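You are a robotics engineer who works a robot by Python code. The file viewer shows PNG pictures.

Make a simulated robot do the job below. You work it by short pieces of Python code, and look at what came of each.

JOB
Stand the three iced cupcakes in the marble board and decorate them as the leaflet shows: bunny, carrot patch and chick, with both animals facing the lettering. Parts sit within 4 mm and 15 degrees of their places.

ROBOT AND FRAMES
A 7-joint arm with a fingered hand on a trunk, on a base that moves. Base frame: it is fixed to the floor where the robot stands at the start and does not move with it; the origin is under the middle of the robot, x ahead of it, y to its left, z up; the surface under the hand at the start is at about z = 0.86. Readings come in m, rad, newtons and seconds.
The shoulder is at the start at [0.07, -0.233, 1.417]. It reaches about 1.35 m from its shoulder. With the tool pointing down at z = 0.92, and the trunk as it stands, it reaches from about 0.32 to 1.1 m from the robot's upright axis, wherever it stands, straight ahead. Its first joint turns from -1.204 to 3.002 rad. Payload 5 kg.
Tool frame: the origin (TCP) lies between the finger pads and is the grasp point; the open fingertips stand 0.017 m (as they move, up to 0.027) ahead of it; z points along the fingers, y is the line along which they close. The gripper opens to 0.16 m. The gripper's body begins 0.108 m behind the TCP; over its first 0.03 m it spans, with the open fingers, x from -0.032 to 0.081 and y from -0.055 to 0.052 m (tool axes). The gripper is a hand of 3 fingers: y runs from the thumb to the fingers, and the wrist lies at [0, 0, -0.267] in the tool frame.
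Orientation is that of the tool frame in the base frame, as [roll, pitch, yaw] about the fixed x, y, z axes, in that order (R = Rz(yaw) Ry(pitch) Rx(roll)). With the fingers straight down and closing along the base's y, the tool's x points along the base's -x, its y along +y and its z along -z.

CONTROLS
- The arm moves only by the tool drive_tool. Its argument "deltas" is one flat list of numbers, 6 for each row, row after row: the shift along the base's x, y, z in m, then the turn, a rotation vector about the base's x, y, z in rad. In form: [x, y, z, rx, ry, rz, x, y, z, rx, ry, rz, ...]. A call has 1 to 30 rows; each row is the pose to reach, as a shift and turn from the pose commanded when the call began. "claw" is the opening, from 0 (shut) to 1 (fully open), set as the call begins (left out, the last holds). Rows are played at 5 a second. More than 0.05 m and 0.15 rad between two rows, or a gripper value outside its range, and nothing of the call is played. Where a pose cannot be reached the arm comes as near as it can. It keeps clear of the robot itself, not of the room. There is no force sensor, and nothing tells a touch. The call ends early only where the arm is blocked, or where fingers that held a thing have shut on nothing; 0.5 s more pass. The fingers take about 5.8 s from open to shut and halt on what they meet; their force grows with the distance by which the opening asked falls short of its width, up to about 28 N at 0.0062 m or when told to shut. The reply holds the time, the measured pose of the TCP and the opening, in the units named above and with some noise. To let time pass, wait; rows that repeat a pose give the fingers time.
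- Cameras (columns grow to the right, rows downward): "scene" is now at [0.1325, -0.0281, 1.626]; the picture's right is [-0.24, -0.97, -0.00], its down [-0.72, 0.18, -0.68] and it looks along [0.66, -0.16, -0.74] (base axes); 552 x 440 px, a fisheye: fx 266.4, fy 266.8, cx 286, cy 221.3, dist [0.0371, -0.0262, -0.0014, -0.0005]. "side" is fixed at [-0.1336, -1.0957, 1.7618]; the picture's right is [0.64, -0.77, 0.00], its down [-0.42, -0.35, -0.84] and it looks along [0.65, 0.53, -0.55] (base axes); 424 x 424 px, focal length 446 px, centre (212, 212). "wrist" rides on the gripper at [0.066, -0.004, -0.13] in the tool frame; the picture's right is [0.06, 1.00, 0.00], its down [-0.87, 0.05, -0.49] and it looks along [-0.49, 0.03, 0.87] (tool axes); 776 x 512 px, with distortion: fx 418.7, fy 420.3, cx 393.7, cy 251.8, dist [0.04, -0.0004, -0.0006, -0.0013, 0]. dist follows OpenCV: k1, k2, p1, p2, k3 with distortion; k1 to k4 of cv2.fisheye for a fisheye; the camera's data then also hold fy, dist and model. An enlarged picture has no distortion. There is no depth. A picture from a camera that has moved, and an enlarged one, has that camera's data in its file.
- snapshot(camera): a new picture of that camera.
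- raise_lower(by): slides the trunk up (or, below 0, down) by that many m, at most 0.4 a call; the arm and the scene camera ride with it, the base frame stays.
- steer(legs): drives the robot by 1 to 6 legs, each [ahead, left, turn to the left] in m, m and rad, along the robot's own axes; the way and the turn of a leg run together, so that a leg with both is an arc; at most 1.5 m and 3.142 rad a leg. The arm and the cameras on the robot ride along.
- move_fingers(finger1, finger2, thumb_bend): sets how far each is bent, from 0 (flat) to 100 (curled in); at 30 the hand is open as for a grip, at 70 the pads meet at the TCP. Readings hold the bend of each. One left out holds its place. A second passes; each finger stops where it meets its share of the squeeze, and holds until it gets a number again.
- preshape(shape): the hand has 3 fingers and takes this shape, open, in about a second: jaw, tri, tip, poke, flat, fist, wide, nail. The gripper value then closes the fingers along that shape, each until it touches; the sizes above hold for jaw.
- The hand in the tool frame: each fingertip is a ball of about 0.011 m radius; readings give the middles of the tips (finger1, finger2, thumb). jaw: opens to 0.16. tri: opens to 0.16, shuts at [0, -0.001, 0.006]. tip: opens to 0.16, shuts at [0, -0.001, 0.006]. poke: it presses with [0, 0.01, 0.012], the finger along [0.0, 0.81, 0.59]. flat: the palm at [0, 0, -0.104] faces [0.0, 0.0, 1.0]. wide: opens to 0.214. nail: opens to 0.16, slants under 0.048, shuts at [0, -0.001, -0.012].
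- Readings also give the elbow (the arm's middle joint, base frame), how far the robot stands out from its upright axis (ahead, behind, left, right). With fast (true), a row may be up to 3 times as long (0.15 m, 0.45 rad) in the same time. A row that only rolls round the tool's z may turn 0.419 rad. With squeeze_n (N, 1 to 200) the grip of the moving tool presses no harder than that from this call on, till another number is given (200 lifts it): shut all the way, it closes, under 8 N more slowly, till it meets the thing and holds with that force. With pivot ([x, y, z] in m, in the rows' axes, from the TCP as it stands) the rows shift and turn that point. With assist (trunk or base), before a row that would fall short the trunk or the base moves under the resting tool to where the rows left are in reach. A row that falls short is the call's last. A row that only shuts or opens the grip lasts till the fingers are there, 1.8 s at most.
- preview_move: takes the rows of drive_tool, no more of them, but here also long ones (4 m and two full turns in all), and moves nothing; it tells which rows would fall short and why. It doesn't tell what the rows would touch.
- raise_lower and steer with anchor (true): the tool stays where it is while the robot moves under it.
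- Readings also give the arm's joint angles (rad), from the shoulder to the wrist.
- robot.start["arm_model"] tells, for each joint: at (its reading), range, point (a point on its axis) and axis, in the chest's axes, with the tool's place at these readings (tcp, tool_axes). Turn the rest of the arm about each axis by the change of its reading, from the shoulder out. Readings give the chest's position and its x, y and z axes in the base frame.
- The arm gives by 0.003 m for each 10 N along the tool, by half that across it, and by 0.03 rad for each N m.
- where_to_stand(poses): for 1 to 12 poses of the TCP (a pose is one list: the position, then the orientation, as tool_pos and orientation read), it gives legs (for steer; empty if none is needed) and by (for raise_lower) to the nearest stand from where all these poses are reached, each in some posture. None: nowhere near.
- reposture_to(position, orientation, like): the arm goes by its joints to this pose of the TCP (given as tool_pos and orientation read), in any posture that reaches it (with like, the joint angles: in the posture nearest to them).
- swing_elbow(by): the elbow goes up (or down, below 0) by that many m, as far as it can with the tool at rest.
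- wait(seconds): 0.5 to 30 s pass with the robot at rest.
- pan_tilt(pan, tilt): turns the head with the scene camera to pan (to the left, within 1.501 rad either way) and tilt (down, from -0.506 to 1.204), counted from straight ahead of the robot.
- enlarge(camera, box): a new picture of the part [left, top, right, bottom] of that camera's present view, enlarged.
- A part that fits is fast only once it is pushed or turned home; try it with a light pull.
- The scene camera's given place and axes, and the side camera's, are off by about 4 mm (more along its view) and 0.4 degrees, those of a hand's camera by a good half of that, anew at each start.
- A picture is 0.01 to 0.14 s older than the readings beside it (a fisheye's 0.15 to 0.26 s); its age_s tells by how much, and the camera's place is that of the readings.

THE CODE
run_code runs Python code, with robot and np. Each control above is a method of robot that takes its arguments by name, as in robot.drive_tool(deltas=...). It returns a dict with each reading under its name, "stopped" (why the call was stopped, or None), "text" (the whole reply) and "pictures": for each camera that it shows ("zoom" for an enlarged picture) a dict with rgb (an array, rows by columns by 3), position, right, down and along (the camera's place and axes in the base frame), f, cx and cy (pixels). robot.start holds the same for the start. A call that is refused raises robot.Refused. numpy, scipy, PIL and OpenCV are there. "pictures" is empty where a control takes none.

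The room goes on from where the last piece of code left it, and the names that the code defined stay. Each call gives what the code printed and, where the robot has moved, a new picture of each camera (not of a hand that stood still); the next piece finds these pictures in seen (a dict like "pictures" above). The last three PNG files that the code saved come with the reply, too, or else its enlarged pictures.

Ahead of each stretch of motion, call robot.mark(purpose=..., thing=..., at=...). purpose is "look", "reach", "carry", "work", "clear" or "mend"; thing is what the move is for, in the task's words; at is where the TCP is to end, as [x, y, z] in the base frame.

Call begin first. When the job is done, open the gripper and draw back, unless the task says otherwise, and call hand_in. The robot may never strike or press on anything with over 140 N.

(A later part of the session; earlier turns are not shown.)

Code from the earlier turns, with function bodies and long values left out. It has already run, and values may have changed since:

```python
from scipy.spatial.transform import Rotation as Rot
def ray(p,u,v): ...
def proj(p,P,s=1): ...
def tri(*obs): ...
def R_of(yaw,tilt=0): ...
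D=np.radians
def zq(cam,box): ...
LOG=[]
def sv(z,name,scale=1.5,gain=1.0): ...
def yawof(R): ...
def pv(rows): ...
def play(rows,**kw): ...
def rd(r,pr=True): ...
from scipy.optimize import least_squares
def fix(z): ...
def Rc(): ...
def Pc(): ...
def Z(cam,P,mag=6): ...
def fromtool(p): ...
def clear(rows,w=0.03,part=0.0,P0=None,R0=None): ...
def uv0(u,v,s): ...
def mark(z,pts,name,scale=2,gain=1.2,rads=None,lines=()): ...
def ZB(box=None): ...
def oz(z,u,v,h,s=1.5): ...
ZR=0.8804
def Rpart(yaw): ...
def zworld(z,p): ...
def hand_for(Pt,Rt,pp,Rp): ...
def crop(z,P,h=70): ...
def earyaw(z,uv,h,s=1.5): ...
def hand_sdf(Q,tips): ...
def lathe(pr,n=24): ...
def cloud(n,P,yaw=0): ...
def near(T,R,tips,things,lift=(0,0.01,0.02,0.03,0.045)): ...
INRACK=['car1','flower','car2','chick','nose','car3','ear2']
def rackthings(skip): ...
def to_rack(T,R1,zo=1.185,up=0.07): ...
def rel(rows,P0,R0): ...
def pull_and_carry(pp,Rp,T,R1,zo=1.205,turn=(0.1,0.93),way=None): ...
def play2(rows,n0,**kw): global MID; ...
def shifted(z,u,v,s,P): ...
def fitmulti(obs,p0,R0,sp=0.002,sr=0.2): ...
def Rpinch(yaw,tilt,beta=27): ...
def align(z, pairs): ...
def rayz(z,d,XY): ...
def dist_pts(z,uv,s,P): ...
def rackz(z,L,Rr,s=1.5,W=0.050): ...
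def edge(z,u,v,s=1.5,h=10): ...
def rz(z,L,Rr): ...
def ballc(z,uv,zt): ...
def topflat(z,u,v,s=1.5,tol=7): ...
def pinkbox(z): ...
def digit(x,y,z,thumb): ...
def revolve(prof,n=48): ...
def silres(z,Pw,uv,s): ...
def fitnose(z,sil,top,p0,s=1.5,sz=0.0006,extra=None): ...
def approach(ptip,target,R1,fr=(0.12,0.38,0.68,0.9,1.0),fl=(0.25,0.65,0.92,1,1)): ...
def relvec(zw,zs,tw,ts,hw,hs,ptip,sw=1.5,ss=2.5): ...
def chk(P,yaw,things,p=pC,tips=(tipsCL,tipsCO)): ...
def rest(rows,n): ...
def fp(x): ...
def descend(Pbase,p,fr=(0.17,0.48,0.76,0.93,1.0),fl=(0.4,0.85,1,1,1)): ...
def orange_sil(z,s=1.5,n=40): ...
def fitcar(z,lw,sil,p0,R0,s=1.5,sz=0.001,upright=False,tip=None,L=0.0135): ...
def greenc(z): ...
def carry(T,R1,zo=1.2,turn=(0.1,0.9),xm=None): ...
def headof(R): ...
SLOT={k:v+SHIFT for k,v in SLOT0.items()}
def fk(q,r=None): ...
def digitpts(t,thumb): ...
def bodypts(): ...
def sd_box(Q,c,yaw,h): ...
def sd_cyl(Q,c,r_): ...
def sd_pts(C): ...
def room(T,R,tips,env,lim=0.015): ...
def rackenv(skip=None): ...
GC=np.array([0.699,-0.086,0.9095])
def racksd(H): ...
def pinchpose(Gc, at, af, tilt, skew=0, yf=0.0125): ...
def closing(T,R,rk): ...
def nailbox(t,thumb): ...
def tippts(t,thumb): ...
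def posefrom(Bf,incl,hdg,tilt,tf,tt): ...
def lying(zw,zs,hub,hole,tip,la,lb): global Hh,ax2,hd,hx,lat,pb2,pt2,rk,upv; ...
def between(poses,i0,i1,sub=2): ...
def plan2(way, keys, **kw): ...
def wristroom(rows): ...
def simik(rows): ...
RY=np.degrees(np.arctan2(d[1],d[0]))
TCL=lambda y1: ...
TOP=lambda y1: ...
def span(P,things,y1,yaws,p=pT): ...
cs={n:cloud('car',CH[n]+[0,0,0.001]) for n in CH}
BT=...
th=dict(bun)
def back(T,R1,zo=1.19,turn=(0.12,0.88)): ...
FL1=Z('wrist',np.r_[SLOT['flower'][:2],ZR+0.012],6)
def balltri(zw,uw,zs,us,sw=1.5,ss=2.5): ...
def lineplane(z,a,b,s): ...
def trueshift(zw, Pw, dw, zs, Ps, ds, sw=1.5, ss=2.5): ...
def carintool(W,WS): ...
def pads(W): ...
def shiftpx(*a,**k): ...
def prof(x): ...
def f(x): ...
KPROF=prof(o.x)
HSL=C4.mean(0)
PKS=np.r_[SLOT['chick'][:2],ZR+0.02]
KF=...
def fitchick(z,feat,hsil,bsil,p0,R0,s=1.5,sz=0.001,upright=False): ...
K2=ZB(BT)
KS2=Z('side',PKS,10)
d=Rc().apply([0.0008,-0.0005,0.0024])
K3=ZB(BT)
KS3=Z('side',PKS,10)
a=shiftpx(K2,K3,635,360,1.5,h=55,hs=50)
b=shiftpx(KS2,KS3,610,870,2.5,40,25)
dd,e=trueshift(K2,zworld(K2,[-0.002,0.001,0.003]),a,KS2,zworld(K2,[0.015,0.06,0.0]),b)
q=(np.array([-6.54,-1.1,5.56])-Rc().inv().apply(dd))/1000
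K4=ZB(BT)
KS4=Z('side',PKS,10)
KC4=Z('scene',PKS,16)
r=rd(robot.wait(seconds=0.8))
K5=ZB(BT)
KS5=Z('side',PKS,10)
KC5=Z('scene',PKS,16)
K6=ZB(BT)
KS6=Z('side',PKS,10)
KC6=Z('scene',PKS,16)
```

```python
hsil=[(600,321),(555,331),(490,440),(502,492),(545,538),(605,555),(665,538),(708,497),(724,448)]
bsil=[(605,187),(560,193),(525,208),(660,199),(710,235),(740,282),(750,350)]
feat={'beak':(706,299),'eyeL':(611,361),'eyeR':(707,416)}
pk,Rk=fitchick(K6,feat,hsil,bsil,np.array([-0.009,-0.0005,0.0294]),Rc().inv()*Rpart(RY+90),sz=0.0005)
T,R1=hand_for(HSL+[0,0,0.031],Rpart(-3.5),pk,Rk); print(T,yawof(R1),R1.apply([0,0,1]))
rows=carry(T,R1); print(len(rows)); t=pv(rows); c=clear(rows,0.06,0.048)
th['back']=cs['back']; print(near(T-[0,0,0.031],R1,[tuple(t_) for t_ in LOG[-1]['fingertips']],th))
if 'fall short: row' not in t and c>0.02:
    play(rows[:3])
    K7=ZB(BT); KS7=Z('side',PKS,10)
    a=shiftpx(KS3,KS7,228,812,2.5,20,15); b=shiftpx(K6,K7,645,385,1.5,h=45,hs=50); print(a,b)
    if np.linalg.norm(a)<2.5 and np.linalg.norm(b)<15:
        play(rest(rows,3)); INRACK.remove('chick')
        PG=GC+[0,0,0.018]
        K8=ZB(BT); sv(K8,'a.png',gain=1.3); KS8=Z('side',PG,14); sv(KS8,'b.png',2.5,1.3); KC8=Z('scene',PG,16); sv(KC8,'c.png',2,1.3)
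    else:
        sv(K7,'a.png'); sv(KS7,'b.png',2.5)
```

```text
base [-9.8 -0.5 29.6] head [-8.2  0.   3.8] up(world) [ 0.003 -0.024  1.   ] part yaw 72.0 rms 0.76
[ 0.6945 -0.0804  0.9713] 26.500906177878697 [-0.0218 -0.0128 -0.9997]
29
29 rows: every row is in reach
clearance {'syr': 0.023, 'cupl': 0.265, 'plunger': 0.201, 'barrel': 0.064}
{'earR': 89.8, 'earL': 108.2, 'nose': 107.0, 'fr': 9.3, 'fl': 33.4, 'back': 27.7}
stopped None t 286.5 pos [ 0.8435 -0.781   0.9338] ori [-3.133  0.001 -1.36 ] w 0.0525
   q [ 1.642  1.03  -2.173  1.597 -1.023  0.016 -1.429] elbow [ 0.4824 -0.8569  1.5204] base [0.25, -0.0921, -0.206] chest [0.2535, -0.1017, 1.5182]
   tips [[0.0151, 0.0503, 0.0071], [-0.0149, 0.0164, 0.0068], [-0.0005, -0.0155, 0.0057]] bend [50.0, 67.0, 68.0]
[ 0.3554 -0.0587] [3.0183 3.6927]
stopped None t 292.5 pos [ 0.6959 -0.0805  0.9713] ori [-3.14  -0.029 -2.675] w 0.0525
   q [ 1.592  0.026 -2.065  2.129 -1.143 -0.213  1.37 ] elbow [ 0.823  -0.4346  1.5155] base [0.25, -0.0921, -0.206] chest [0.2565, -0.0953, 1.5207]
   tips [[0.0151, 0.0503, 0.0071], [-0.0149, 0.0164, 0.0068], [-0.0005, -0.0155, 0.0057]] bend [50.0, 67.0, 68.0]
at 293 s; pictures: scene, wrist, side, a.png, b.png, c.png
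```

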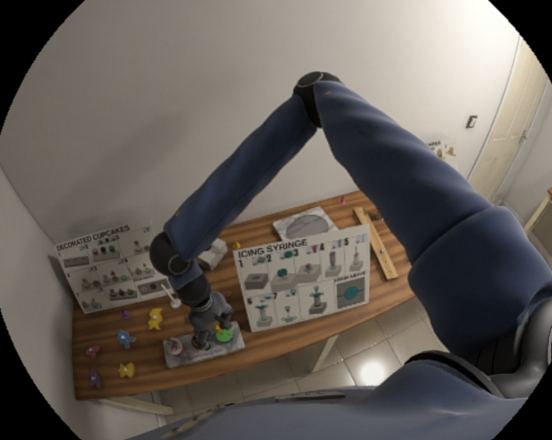

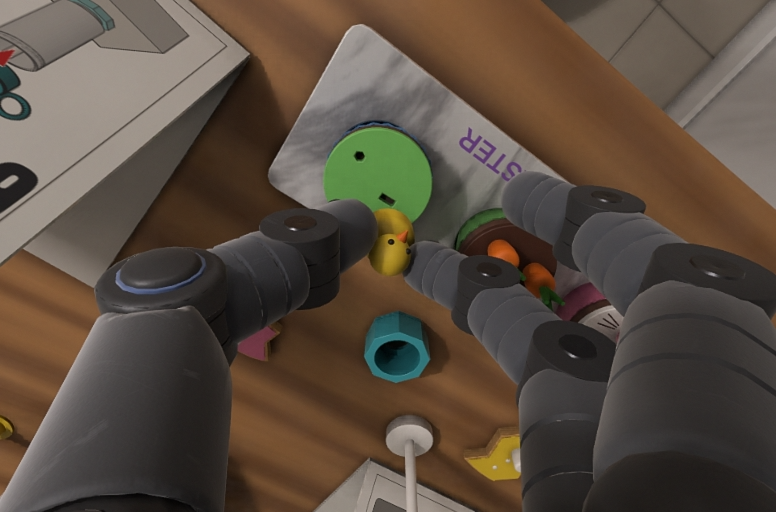

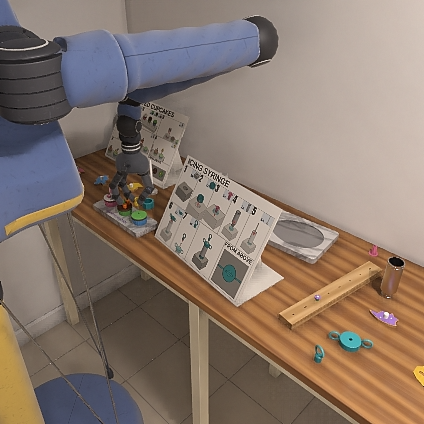

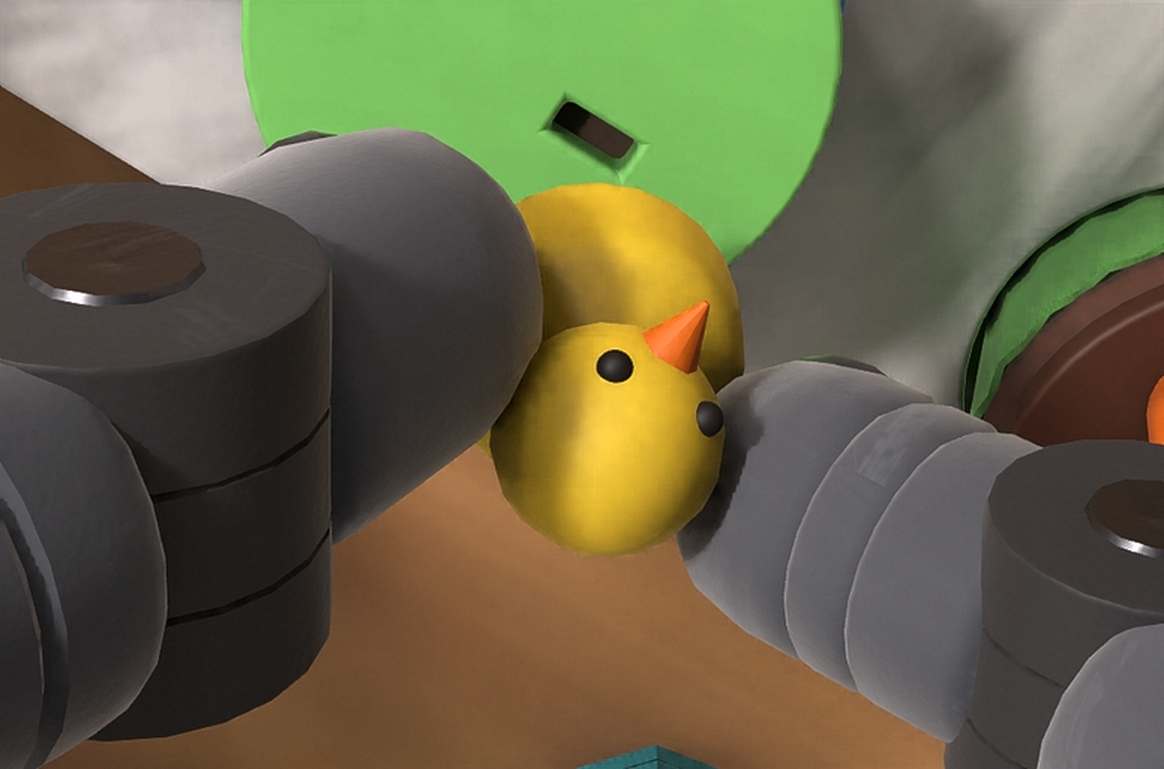

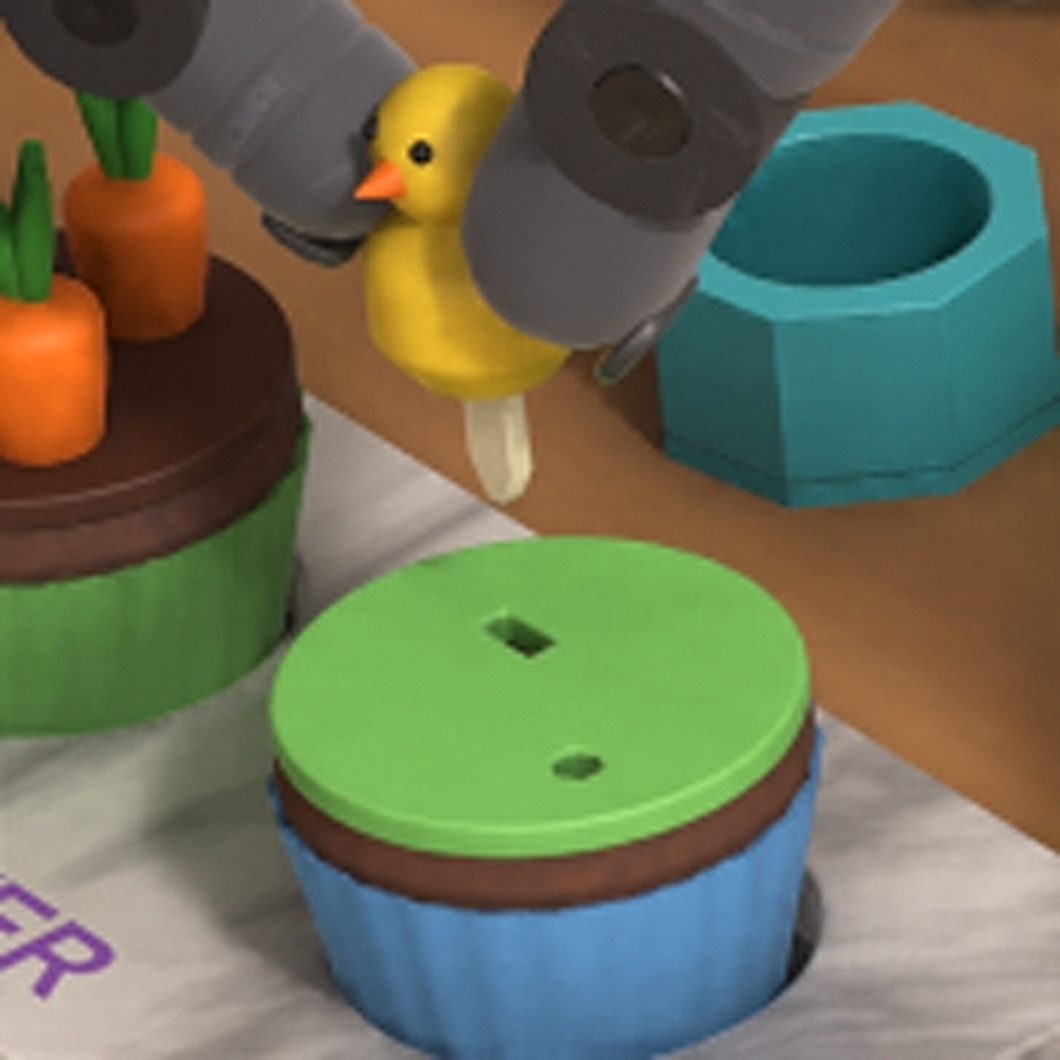

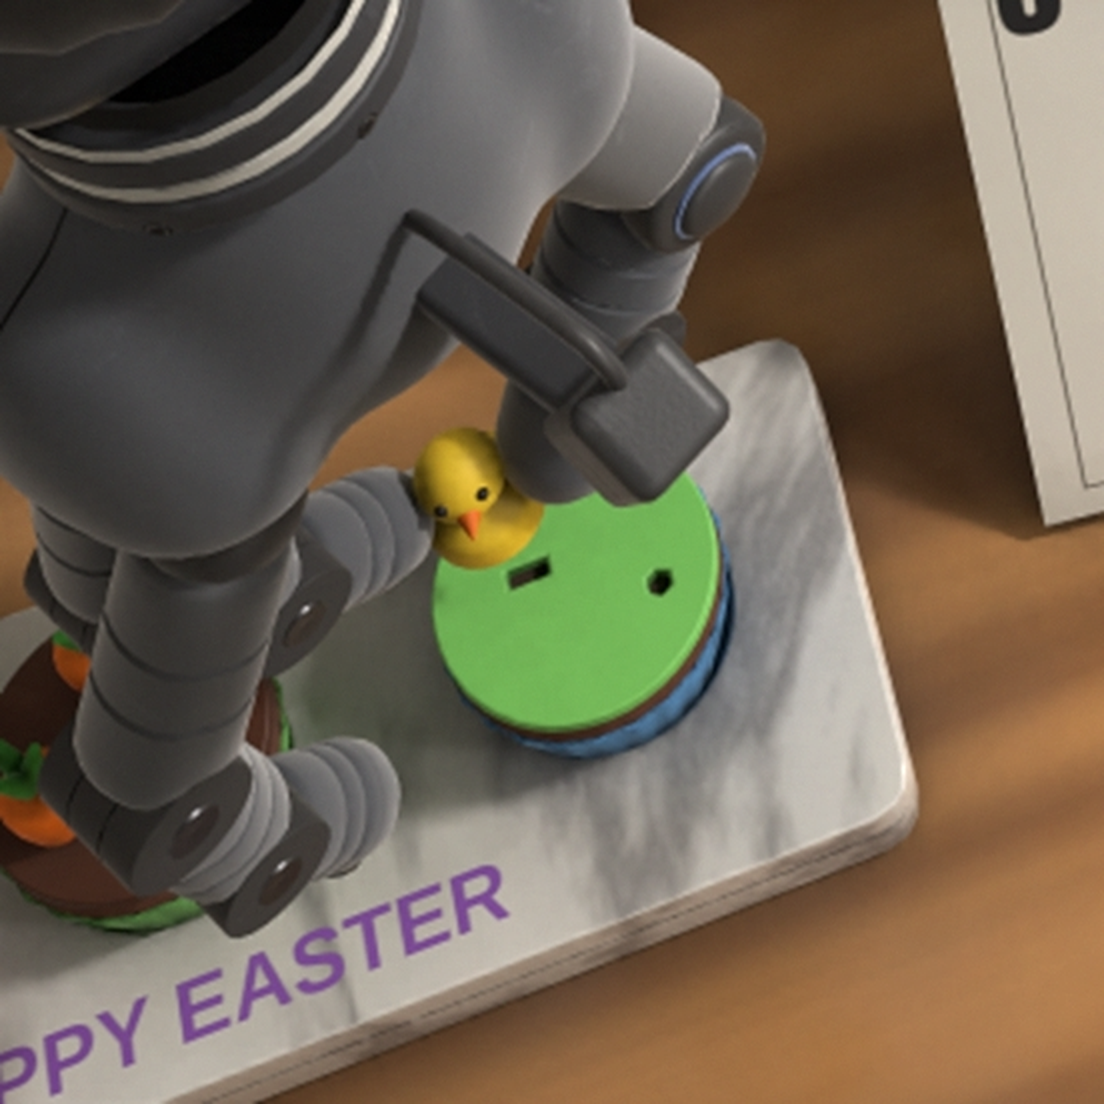

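```python
hsil=[(600,322),(555,333),(491,440),(503,492),(545,538),(605,555),(665,538),(708,497),(724,448)]
bsil=[(600,183),(555,189),(522,201),(655,194),(705,230),(735,278),(745,345)]
feat={'beak':(709,301),'eyeL':(615,366),'eyeR':(710,419)}
pk,Rk=fitchick(K8,feat,hsil,bsil,np.array([-0.009,-0.0005,0.0296]),Rc().inv()*Rpart(-3.5),sz=0.0005)
def chickrel(zw,zs,sw,ss,fs,ts,p0,R0):
    M=revolve(KPROF); o_=np.array(zw['position']); hr=np.array([ray(zw,*uv0(*q,1.5))[1] for q in hsil]); ax=np.array([zs['right'],zs['down']])
    def un(x): return p0+x[:3]*1e-3,Rot.from_rotvec(x[3:6]*1e-2)*R0,x[6:8]@ax*1e-3,HSL+x[8:11]*1e-3,0.015+x[11]*1e-3
    def f(x):
        p,R,sh,S,L=un(x); W=lambda v:zworld(zw,R.apply(v)+p); H=W(KF['head'])-o_
        e=list(silres(zw,W(M),bsil,1.5))+list((np.linalg.norm(np.cross(hr,H),axis=1)-0.0079)/np.linalg.norm(H)*zw['f'])
        for n,q in feat.items(): e+=list(1.5*(proj(zw,W(KF[n]))-np.array(uv0(*q,1.5))))
        for n,q in fs.items(): e+=list(2*(proj(zs,W(KF[n])+sh)-np.array(uv0(*q,2.5))))
        e+=list(1.5*(proj(zs,W([0,0,-L])+sh)-np.array(uv0(*ts,2.5))))+list(2*(proj(zs,S+sh)-np.array(uv0(*ss,2.5))))+list(proj(zw,S)-np.array(uv0(*sw,1.5)))
        return np.r_[e,x[2]/0.3,x[11]/0.5]
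    o=least_squares(f,np.zeros(12),jac=lambda x:np.array([(f(x+d)-f(x-d))/0.1 for d in np.eye(12)*0.05]).T); p,R,sh,S,L=un(o.x); pt=p+R.apply([0,0,-L]); d=S-zworld(zw,pt)
    print('slot-tip',d*1000,'L',L,'up',(zw['R']*R).apply([0,0,1]),'yaw',headof(zw['R']*R),'S',S,'rms',np.sqrt(np.mean(o.fun**2))); return p,R,pt,d
pk,Rk,ptip,d=chickrel(K8,KS8,(593.5,138.7),(520,635),{'beak':(355,196),'eyeL':(421,153)},(506,498),pk,Rk)
C4=np.array([oz(K8,*q,0.9105) for q in [(565,94),(648,146),(622,184),(539,131)]]); l=(C4[1]-C4[0]+C4[2]-C4[3])/2; print('slot yaw',np.degrees(np.arctan2(l[1],l[0]))-90)
C4=np.array([oz(K8,*q,0.9095) for q in [(573,101),(634,139),(618,160),(552,120)]]); l=(C4[1]-C4[0]+C4[2]-C4[3])/2; print('slot yaw',np.degrees(np.arctan2(l[1],l[0]))-90)
print(near(Pc()+d-[0,0,0.015],Rc(),[tuple(t_) for t_ in LOG[-1]['fingertips']],th),near(Pc()+d-[0,0,0.015],Rc(),TOP(0.05),th))
```

```text
base [-9.3 -1.2 30. ] head [-8.5  0.1  4.2] up(world) [0.016 0.039 0.999] part yaw -4.2 rms 0.86
slot-tip [  0.6935   0.5351 -16.7065] L 0.014930784838963308 up [0.0137 0.0421 0.999 ] yaw -4.246840617306336 S [ 0.7035 -0.0766  0.9104] rms 0.7757053097822395
slot yaw -3.6840512092971665
slot yaw -2.848072312811439
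{'earR': 88.1, 'earL': 106.5, 'nose': 105.3, 'fr': 7.9, 'fl': 31.6, 'back': 25.8} {'earR': 87.6, 'earL': 105.9, 'nose': 105.7, 'fr': 6.0, 'fl': 29.9, 'back': 25.6}
at 293 s; pictures: none, as the robot has not moved
```

```python
Rn=Rpart(-3.5)*Rk.inv()
play(approach(ptip,fromtool(ptip)+[0.0004,0.0005,-0.0138],Rn,fr=(0.15,0.45,0.75,0.93,1),fl=(0.35,0.75,0.97,1,1)))
K9=ZB(BT); sv(K9,'a.png',gain=1.3); KS9=Z('side',PG,14); sv(KS9,'b.png',2.5,1.3); print(Pc())
```

```text
stopped None t 293.8 pos [ 0.694 -0.08   0.957] ori [ 3.112  0.009 -2.666] w 0.0525
   q [ 1.564  0.058 -2.08   2.138 -1.105 -0.276  1.328] elbow [ 0.8204 -0.4544  1.4996] base [0.25, -0.0921, -0.206] chest [0.2564, -0.0953, 1.5207]
   tips [[0.0151, 0.0503, 0.0071], [-0.0149, 0.0164, 0.0068], [-0.0005, -0.0155, 0.0057]] bend [50.0, 67.0, 68.0]
[ 0.6949 -0.08    0.9576]
at 294 s; pictures: scene, wrist, side, a.png, b.png
```

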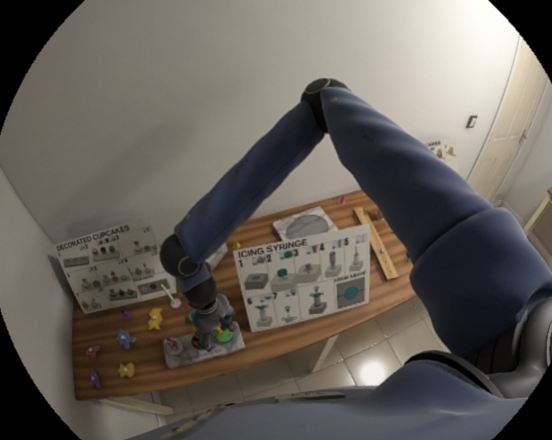

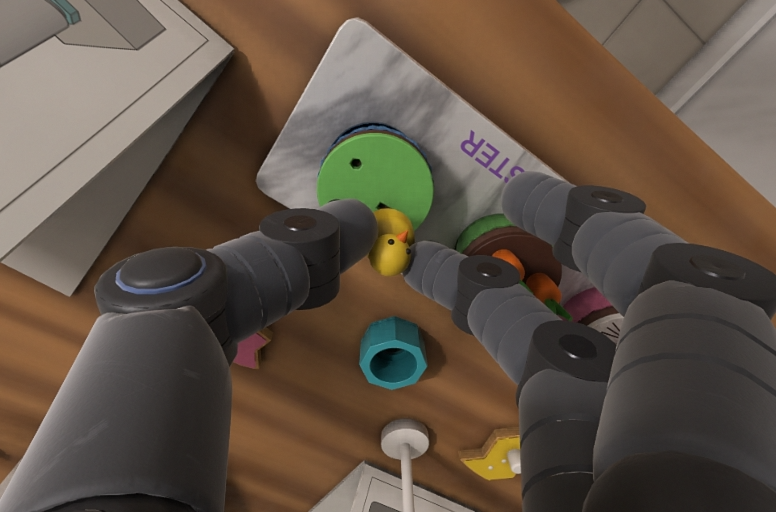

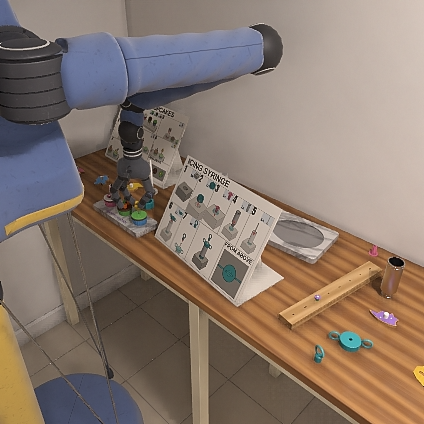

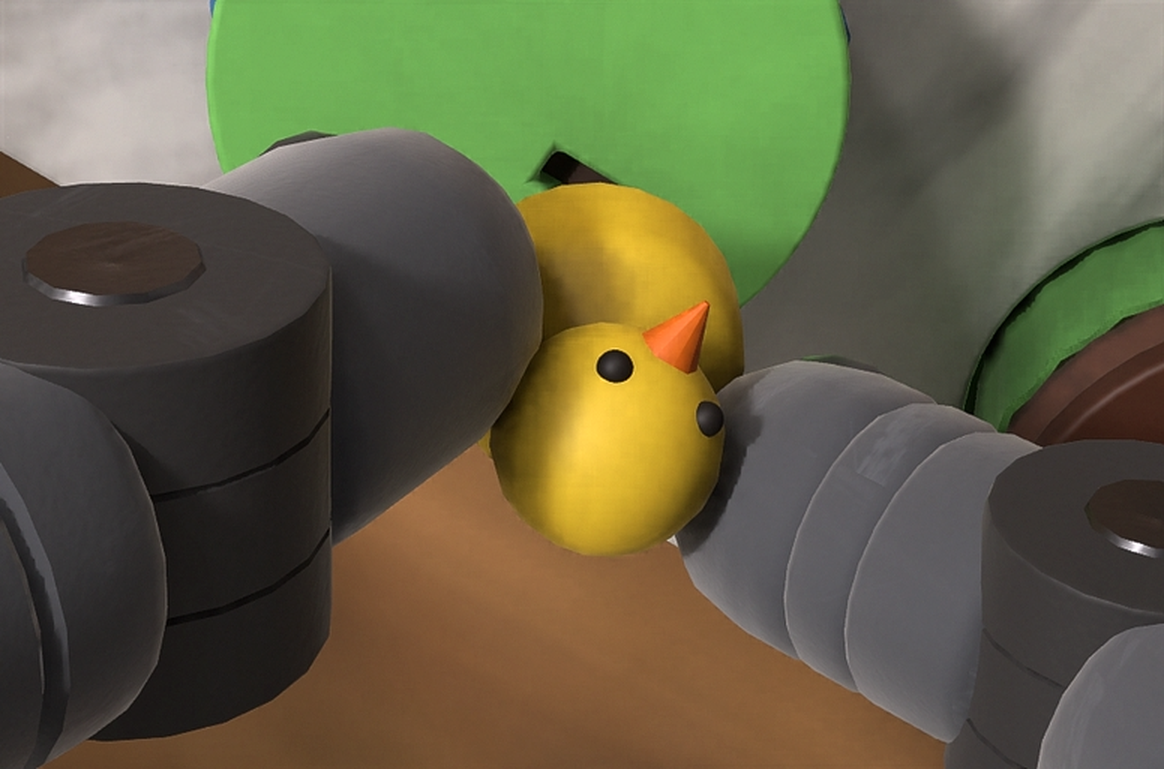

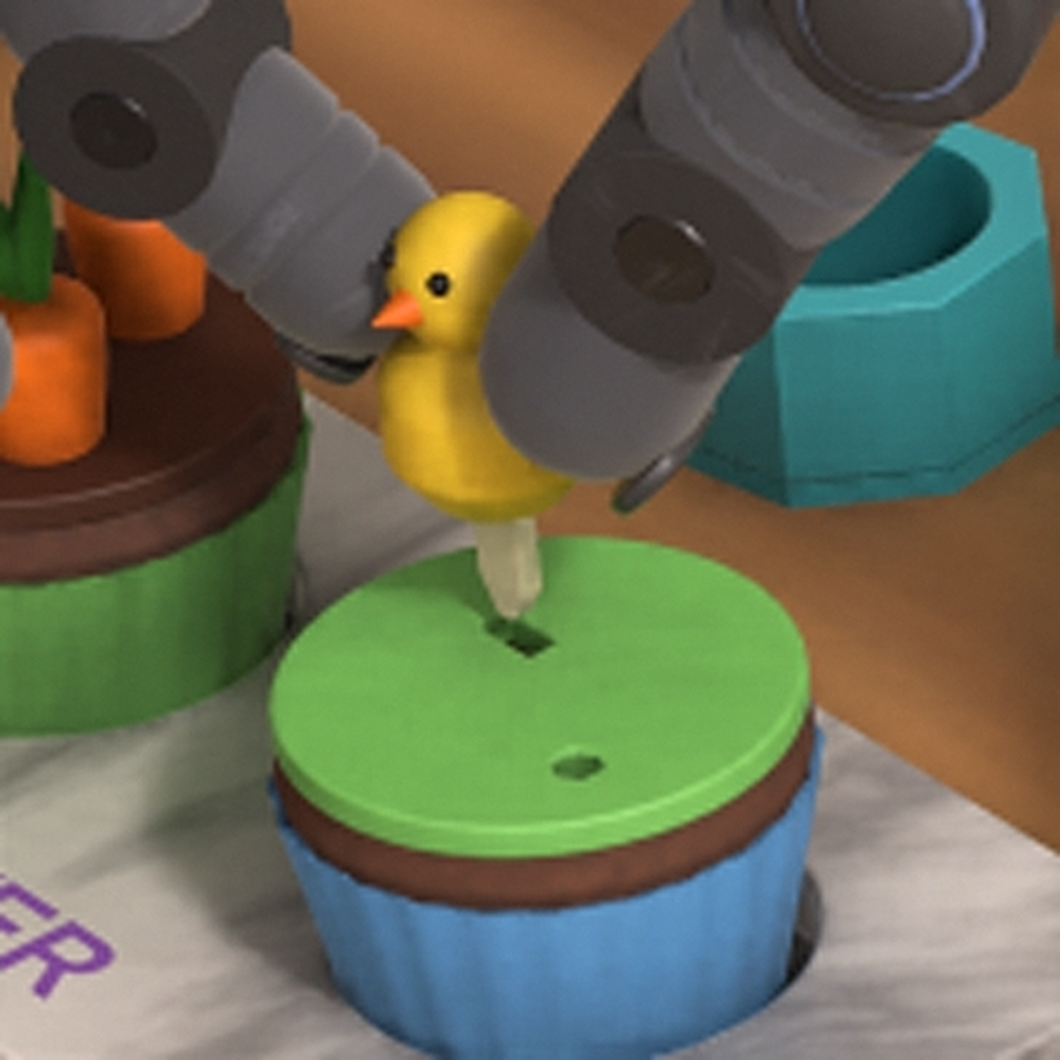

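```python
pk,Rk,ptip,d=chickrel(K9,KS9,(585.6,189.2),(520,635),{'beak':(372,325),'eyeL':(438,284)},(514,617),pk,Rk)
assert np.linalg.norm(d[:2])<0.0016
play([np.r_[d[:2]*0.7,-0.001,0,0,0],np.r_[d[:2]*0.8,-0.004,0,0,0],np.r_[d[:2]*0.8,d[2]-0.0055,0,0,0]])
K10=ZB(BT); b=shiftpx(K9,K10,645,385,1.5,h=45,hs=40); print(b,Pc())
if np.linalg.norm(b)<15:
    play([[0,0,-0.003,0,0,0],[0,0,-0.0068,0,0,0],[0,0,-0.0083,0,0,0]])
    K10=ZB(BT); print(shiftpx(K9,K10,645,385,1.5,h=45,hs=40),Pc())
sv(K10,'a.png',gain=1.3); KS10=Z('side',PG,14); sv(KS10,'b.png',2.5,gain=1.3)
FLS=Z('side',np.r_[SLOT['flower'][:2],ZR+0.01],20); sv(FLS,'c.png',2.5)
```

```text
slot-tip [ 0.3957 -0.2301 -2.3152] L 0.015355343883484286 up [-0.003  -0.0023  1.    ] yaw -3.907776258362126 S [ 0.704  -0.0761  0.9099] rms 0.7963566266682433
stopped None t 295.0 pos [ 0.6935 -0.0814  0.9492] ori [ 3.112  0.009 -2.666] w 0.0525
   q [ 1.553  0.058 -2.087  2.131 -1.101 -0.286  1.321] elbow [ 0.82   -0.4523  1.4925] base [0.25, -0.0921, -0.206] chest [0.2564, -0.0955, 1.5207]
   tips [[0.0151, 0.0503, 0.0071], [-0.0149, 0.0164, 0.0068], [-0.0005, -0.0155, 0.0057]] bend [50.0, 67.0, 68.0]
[ 1.2596 -2.2715] [ 0.6943 -0.0812  0.9496]
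stopped None t 295.8 pos [ 0.6936 -0.0825  0.9413] ori [ 3.112  0.009 -2.666] w 0.0525
   q [ 1.543  0.059 -2.096  2.121 -1.096 -0.295  1.309] elbow [ 0.8186 -0.455   1.4865] base [0.25, -0.0921, -0.206] chest [0.2565, -0.0954, 1.5207]
   tips [[0.0151, 0.0503, 0.0071], [-0.0149, 0.0164, 0.0068], [-0.0005, -0.0155, 0.0057]] bend [50.0, 67.0, 68.0]
[ 0.0081 -0.9473] [ 0.6936 -0.0814  0.9412]
at 296 s; pictures: scene, wrist, side, a.png, b.png, c.png
```

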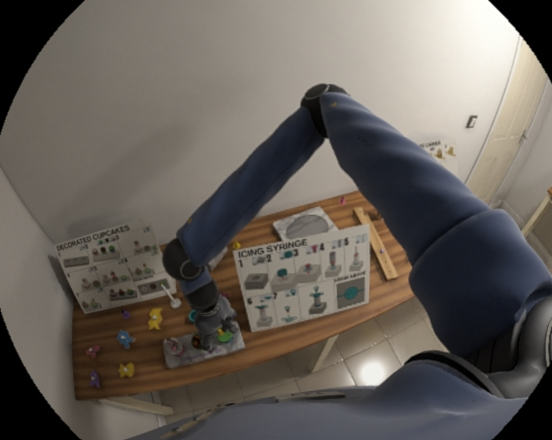

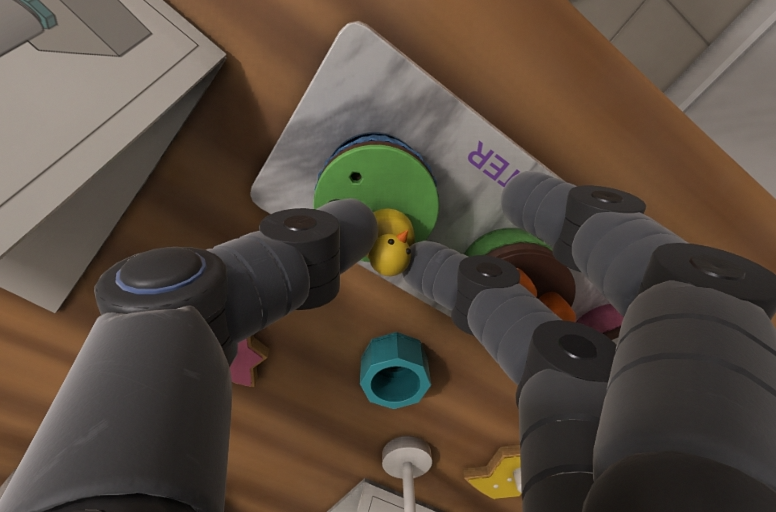

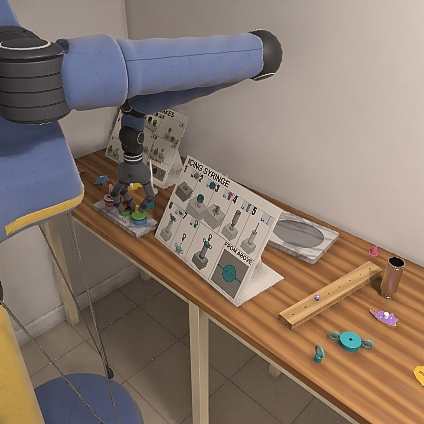

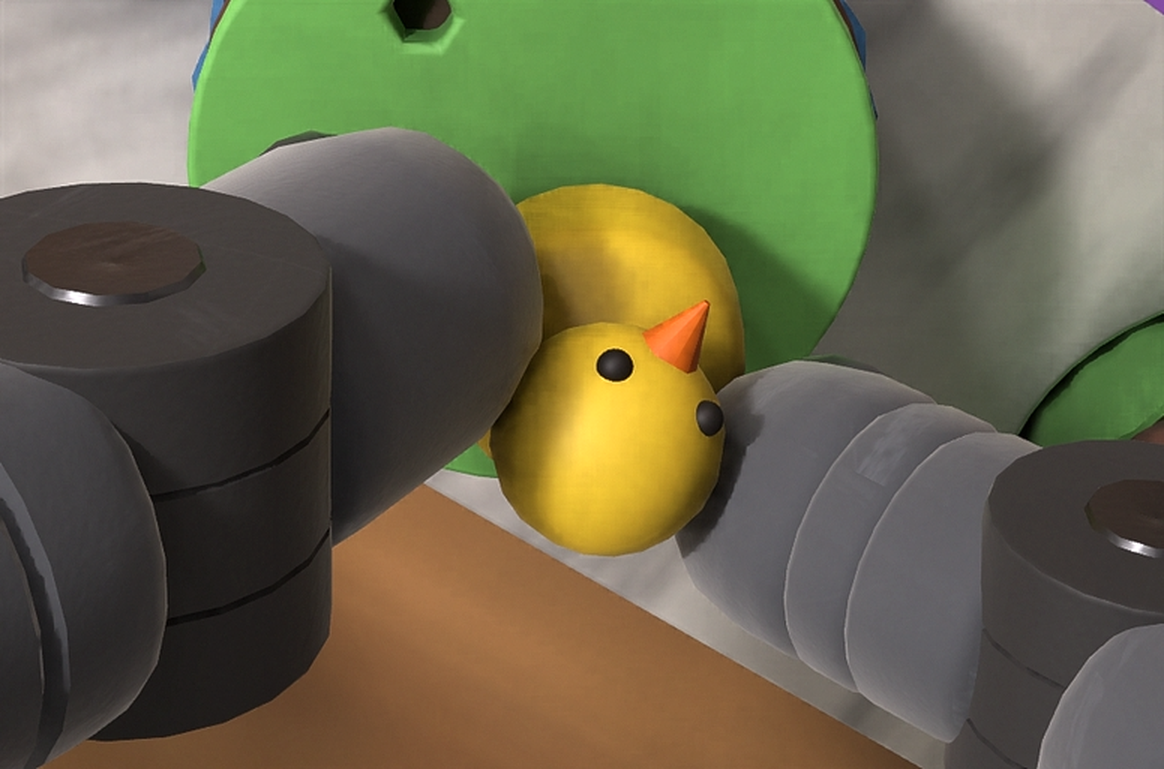

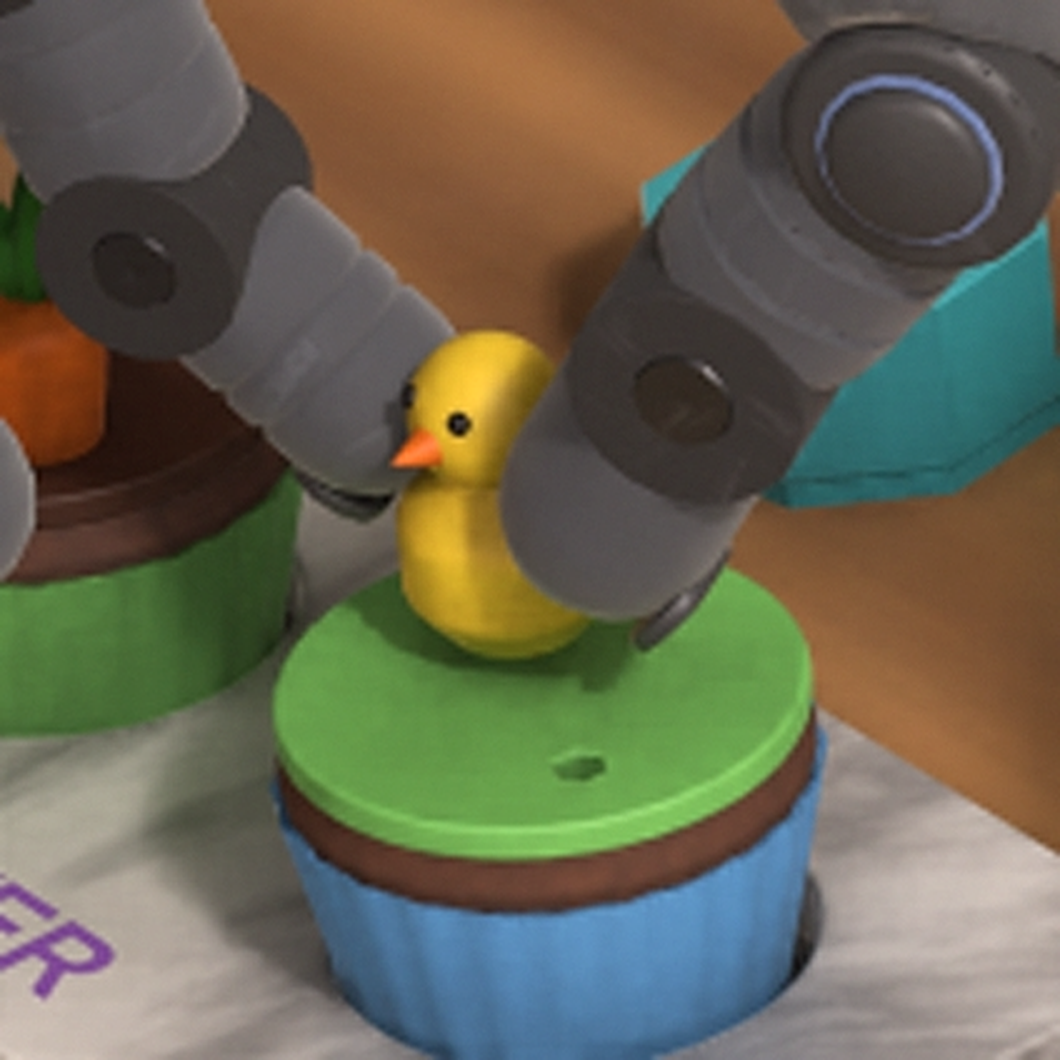

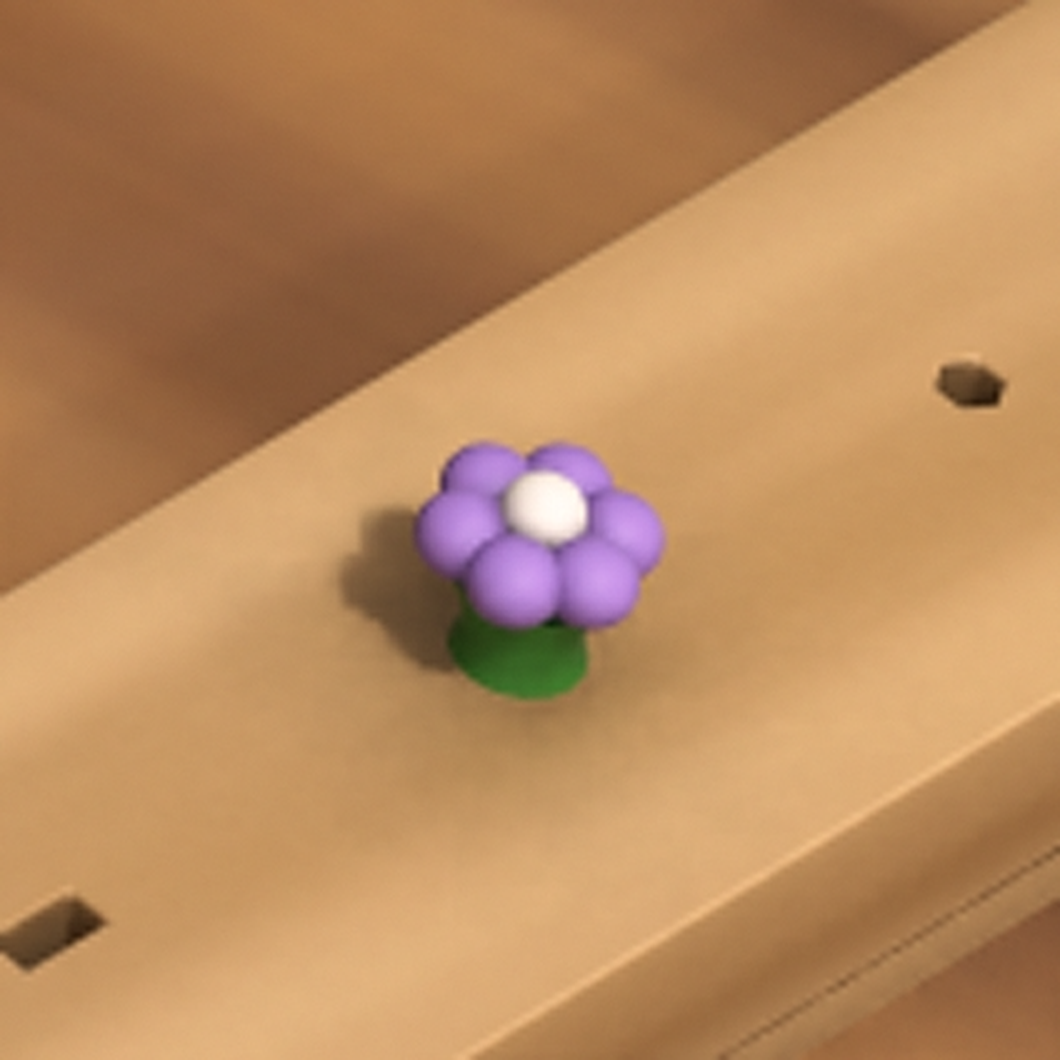

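```python
pw=[(566,204),(678,259),(684,398),(583,468),(470,416),(462,281)]
ps=[(514,581),(463,534),(487,483),(566,485),(617,537),(593,585)]
C0=np.array([oz(FL1,*q,0.8926) for q in pw]); c0=C0.mean(0); print(c0,np.round(np.linalg.norm(C0-c0,axis=1)*1000,1),np.round(np.degrees(np.arctan2(*(C0-c0)[:,[1,0]].T)),1))
base=np.r_[c0[:2],0.8806]
zs=align(FLS,[(base+Rpart(RY).apply([0.0457,0,0]),ray(FLS,971/2.5,384/2.5)[1])])
print('petals z',[round(1000*(tri((FL1,*w,1.5),(zs,*s,2.5))[0][2]-0.8806),1) for w,s in zip(pw,ps)])
print('centre',tri((FL1,577,350,1.5),(zs,547,508,2.5)))
print('petal r',np.linalg.norm(oz(FL1,486,204,0.8926)-oz(FL1,645,200,0.8926))/2)
mark(zs,[base]+[np.r_[c[:2],0.8926] for c in C0]+[base+[0.005*np.cos(a),0.005*np.sin(a),0] for a in np.linspace(0,6.28,24)],'a.png',2.5,1.0,rads=[0]+[0.0033]*6+[0]*24)
LZ=fix(zq('scene',[70,240,180,320])); sv(LZ,'b.png',2,1.2)
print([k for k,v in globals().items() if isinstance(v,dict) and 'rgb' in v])
```

```text
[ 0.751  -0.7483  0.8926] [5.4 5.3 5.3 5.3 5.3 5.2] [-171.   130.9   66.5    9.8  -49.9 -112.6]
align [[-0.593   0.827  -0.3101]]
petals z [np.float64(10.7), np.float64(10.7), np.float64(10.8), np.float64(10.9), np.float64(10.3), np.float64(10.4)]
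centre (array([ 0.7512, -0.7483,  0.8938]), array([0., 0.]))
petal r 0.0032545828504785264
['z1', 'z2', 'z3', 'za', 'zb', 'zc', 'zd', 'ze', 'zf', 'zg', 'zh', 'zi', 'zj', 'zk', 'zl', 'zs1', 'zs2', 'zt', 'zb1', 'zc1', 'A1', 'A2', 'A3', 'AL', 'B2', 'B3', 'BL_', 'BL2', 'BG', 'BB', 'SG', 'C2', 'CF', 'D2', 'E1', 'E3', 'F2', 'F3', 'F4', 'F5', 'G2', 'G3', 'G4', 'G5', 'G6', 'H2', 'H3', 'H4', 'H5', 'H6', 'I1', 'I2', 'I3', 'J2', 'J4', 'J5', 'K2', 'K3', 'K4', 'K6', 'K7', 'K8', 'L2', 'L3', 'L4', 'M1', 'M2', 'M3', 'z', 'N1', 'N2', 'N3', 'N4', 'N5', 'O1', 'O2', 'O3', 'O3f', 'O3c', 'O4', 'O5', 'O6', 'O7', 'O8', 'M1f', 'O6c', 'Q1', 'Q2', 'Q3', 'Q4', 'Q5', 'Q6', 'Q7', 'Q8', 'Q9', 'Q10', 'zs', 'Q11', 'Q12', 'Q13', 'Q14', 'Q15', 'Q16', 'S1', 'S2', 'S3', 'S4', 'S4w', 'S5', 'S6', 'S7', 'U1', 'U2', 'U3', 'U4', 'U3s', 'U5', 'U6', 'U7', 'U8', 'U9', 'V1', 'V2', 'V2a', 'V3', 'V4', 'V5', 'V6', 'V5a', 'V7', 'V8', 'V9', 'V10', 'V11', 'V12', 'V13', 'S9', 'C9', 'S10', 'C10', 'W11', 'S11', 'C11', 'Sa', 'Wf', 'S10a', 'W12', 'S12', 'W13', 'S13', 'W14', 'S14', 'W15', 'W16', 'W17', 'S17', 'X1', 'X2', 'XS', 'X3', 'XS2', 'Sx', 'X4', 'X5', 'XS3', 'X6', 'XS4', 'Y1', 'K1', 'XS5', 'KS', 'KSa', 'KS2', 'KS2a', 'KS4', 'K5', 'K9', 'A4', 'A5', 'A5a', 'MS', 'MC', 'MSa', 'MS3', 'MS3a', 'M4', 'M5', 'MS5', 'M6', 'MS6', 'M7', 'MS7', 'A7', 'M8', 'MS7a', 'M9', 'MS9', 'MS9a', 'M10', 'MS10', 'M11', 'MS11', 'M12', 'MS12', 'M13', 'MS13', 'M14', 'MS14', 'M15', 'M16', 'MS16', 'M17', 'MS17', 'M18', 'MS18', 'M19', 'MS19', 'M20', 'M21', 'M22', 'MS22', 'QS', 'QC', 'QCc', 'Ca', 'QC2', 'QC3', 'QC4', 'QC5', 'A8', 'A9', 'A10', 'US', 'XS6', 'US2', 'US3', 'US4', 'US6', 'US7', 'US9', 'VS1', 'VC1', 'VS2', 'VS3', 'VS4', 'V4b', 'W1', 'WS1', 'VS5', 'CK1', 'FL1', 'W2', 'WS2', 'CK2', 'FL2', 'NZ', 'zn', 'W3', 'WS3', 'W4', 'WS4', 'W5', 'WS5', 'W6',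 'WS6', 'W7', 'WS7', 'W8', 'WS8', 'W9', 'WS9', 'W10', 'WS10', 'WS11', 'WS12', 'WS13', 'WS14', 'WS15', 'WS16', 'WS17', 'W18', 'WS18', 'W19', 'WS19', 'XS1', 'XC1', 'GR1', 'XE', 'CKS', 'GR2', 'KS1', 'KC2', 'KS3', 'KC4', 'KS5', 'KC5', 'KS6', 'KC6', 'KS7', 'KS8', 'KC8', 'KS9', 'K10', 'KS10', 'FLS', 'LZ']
at 296 s; pictures: a.png, b.png
```

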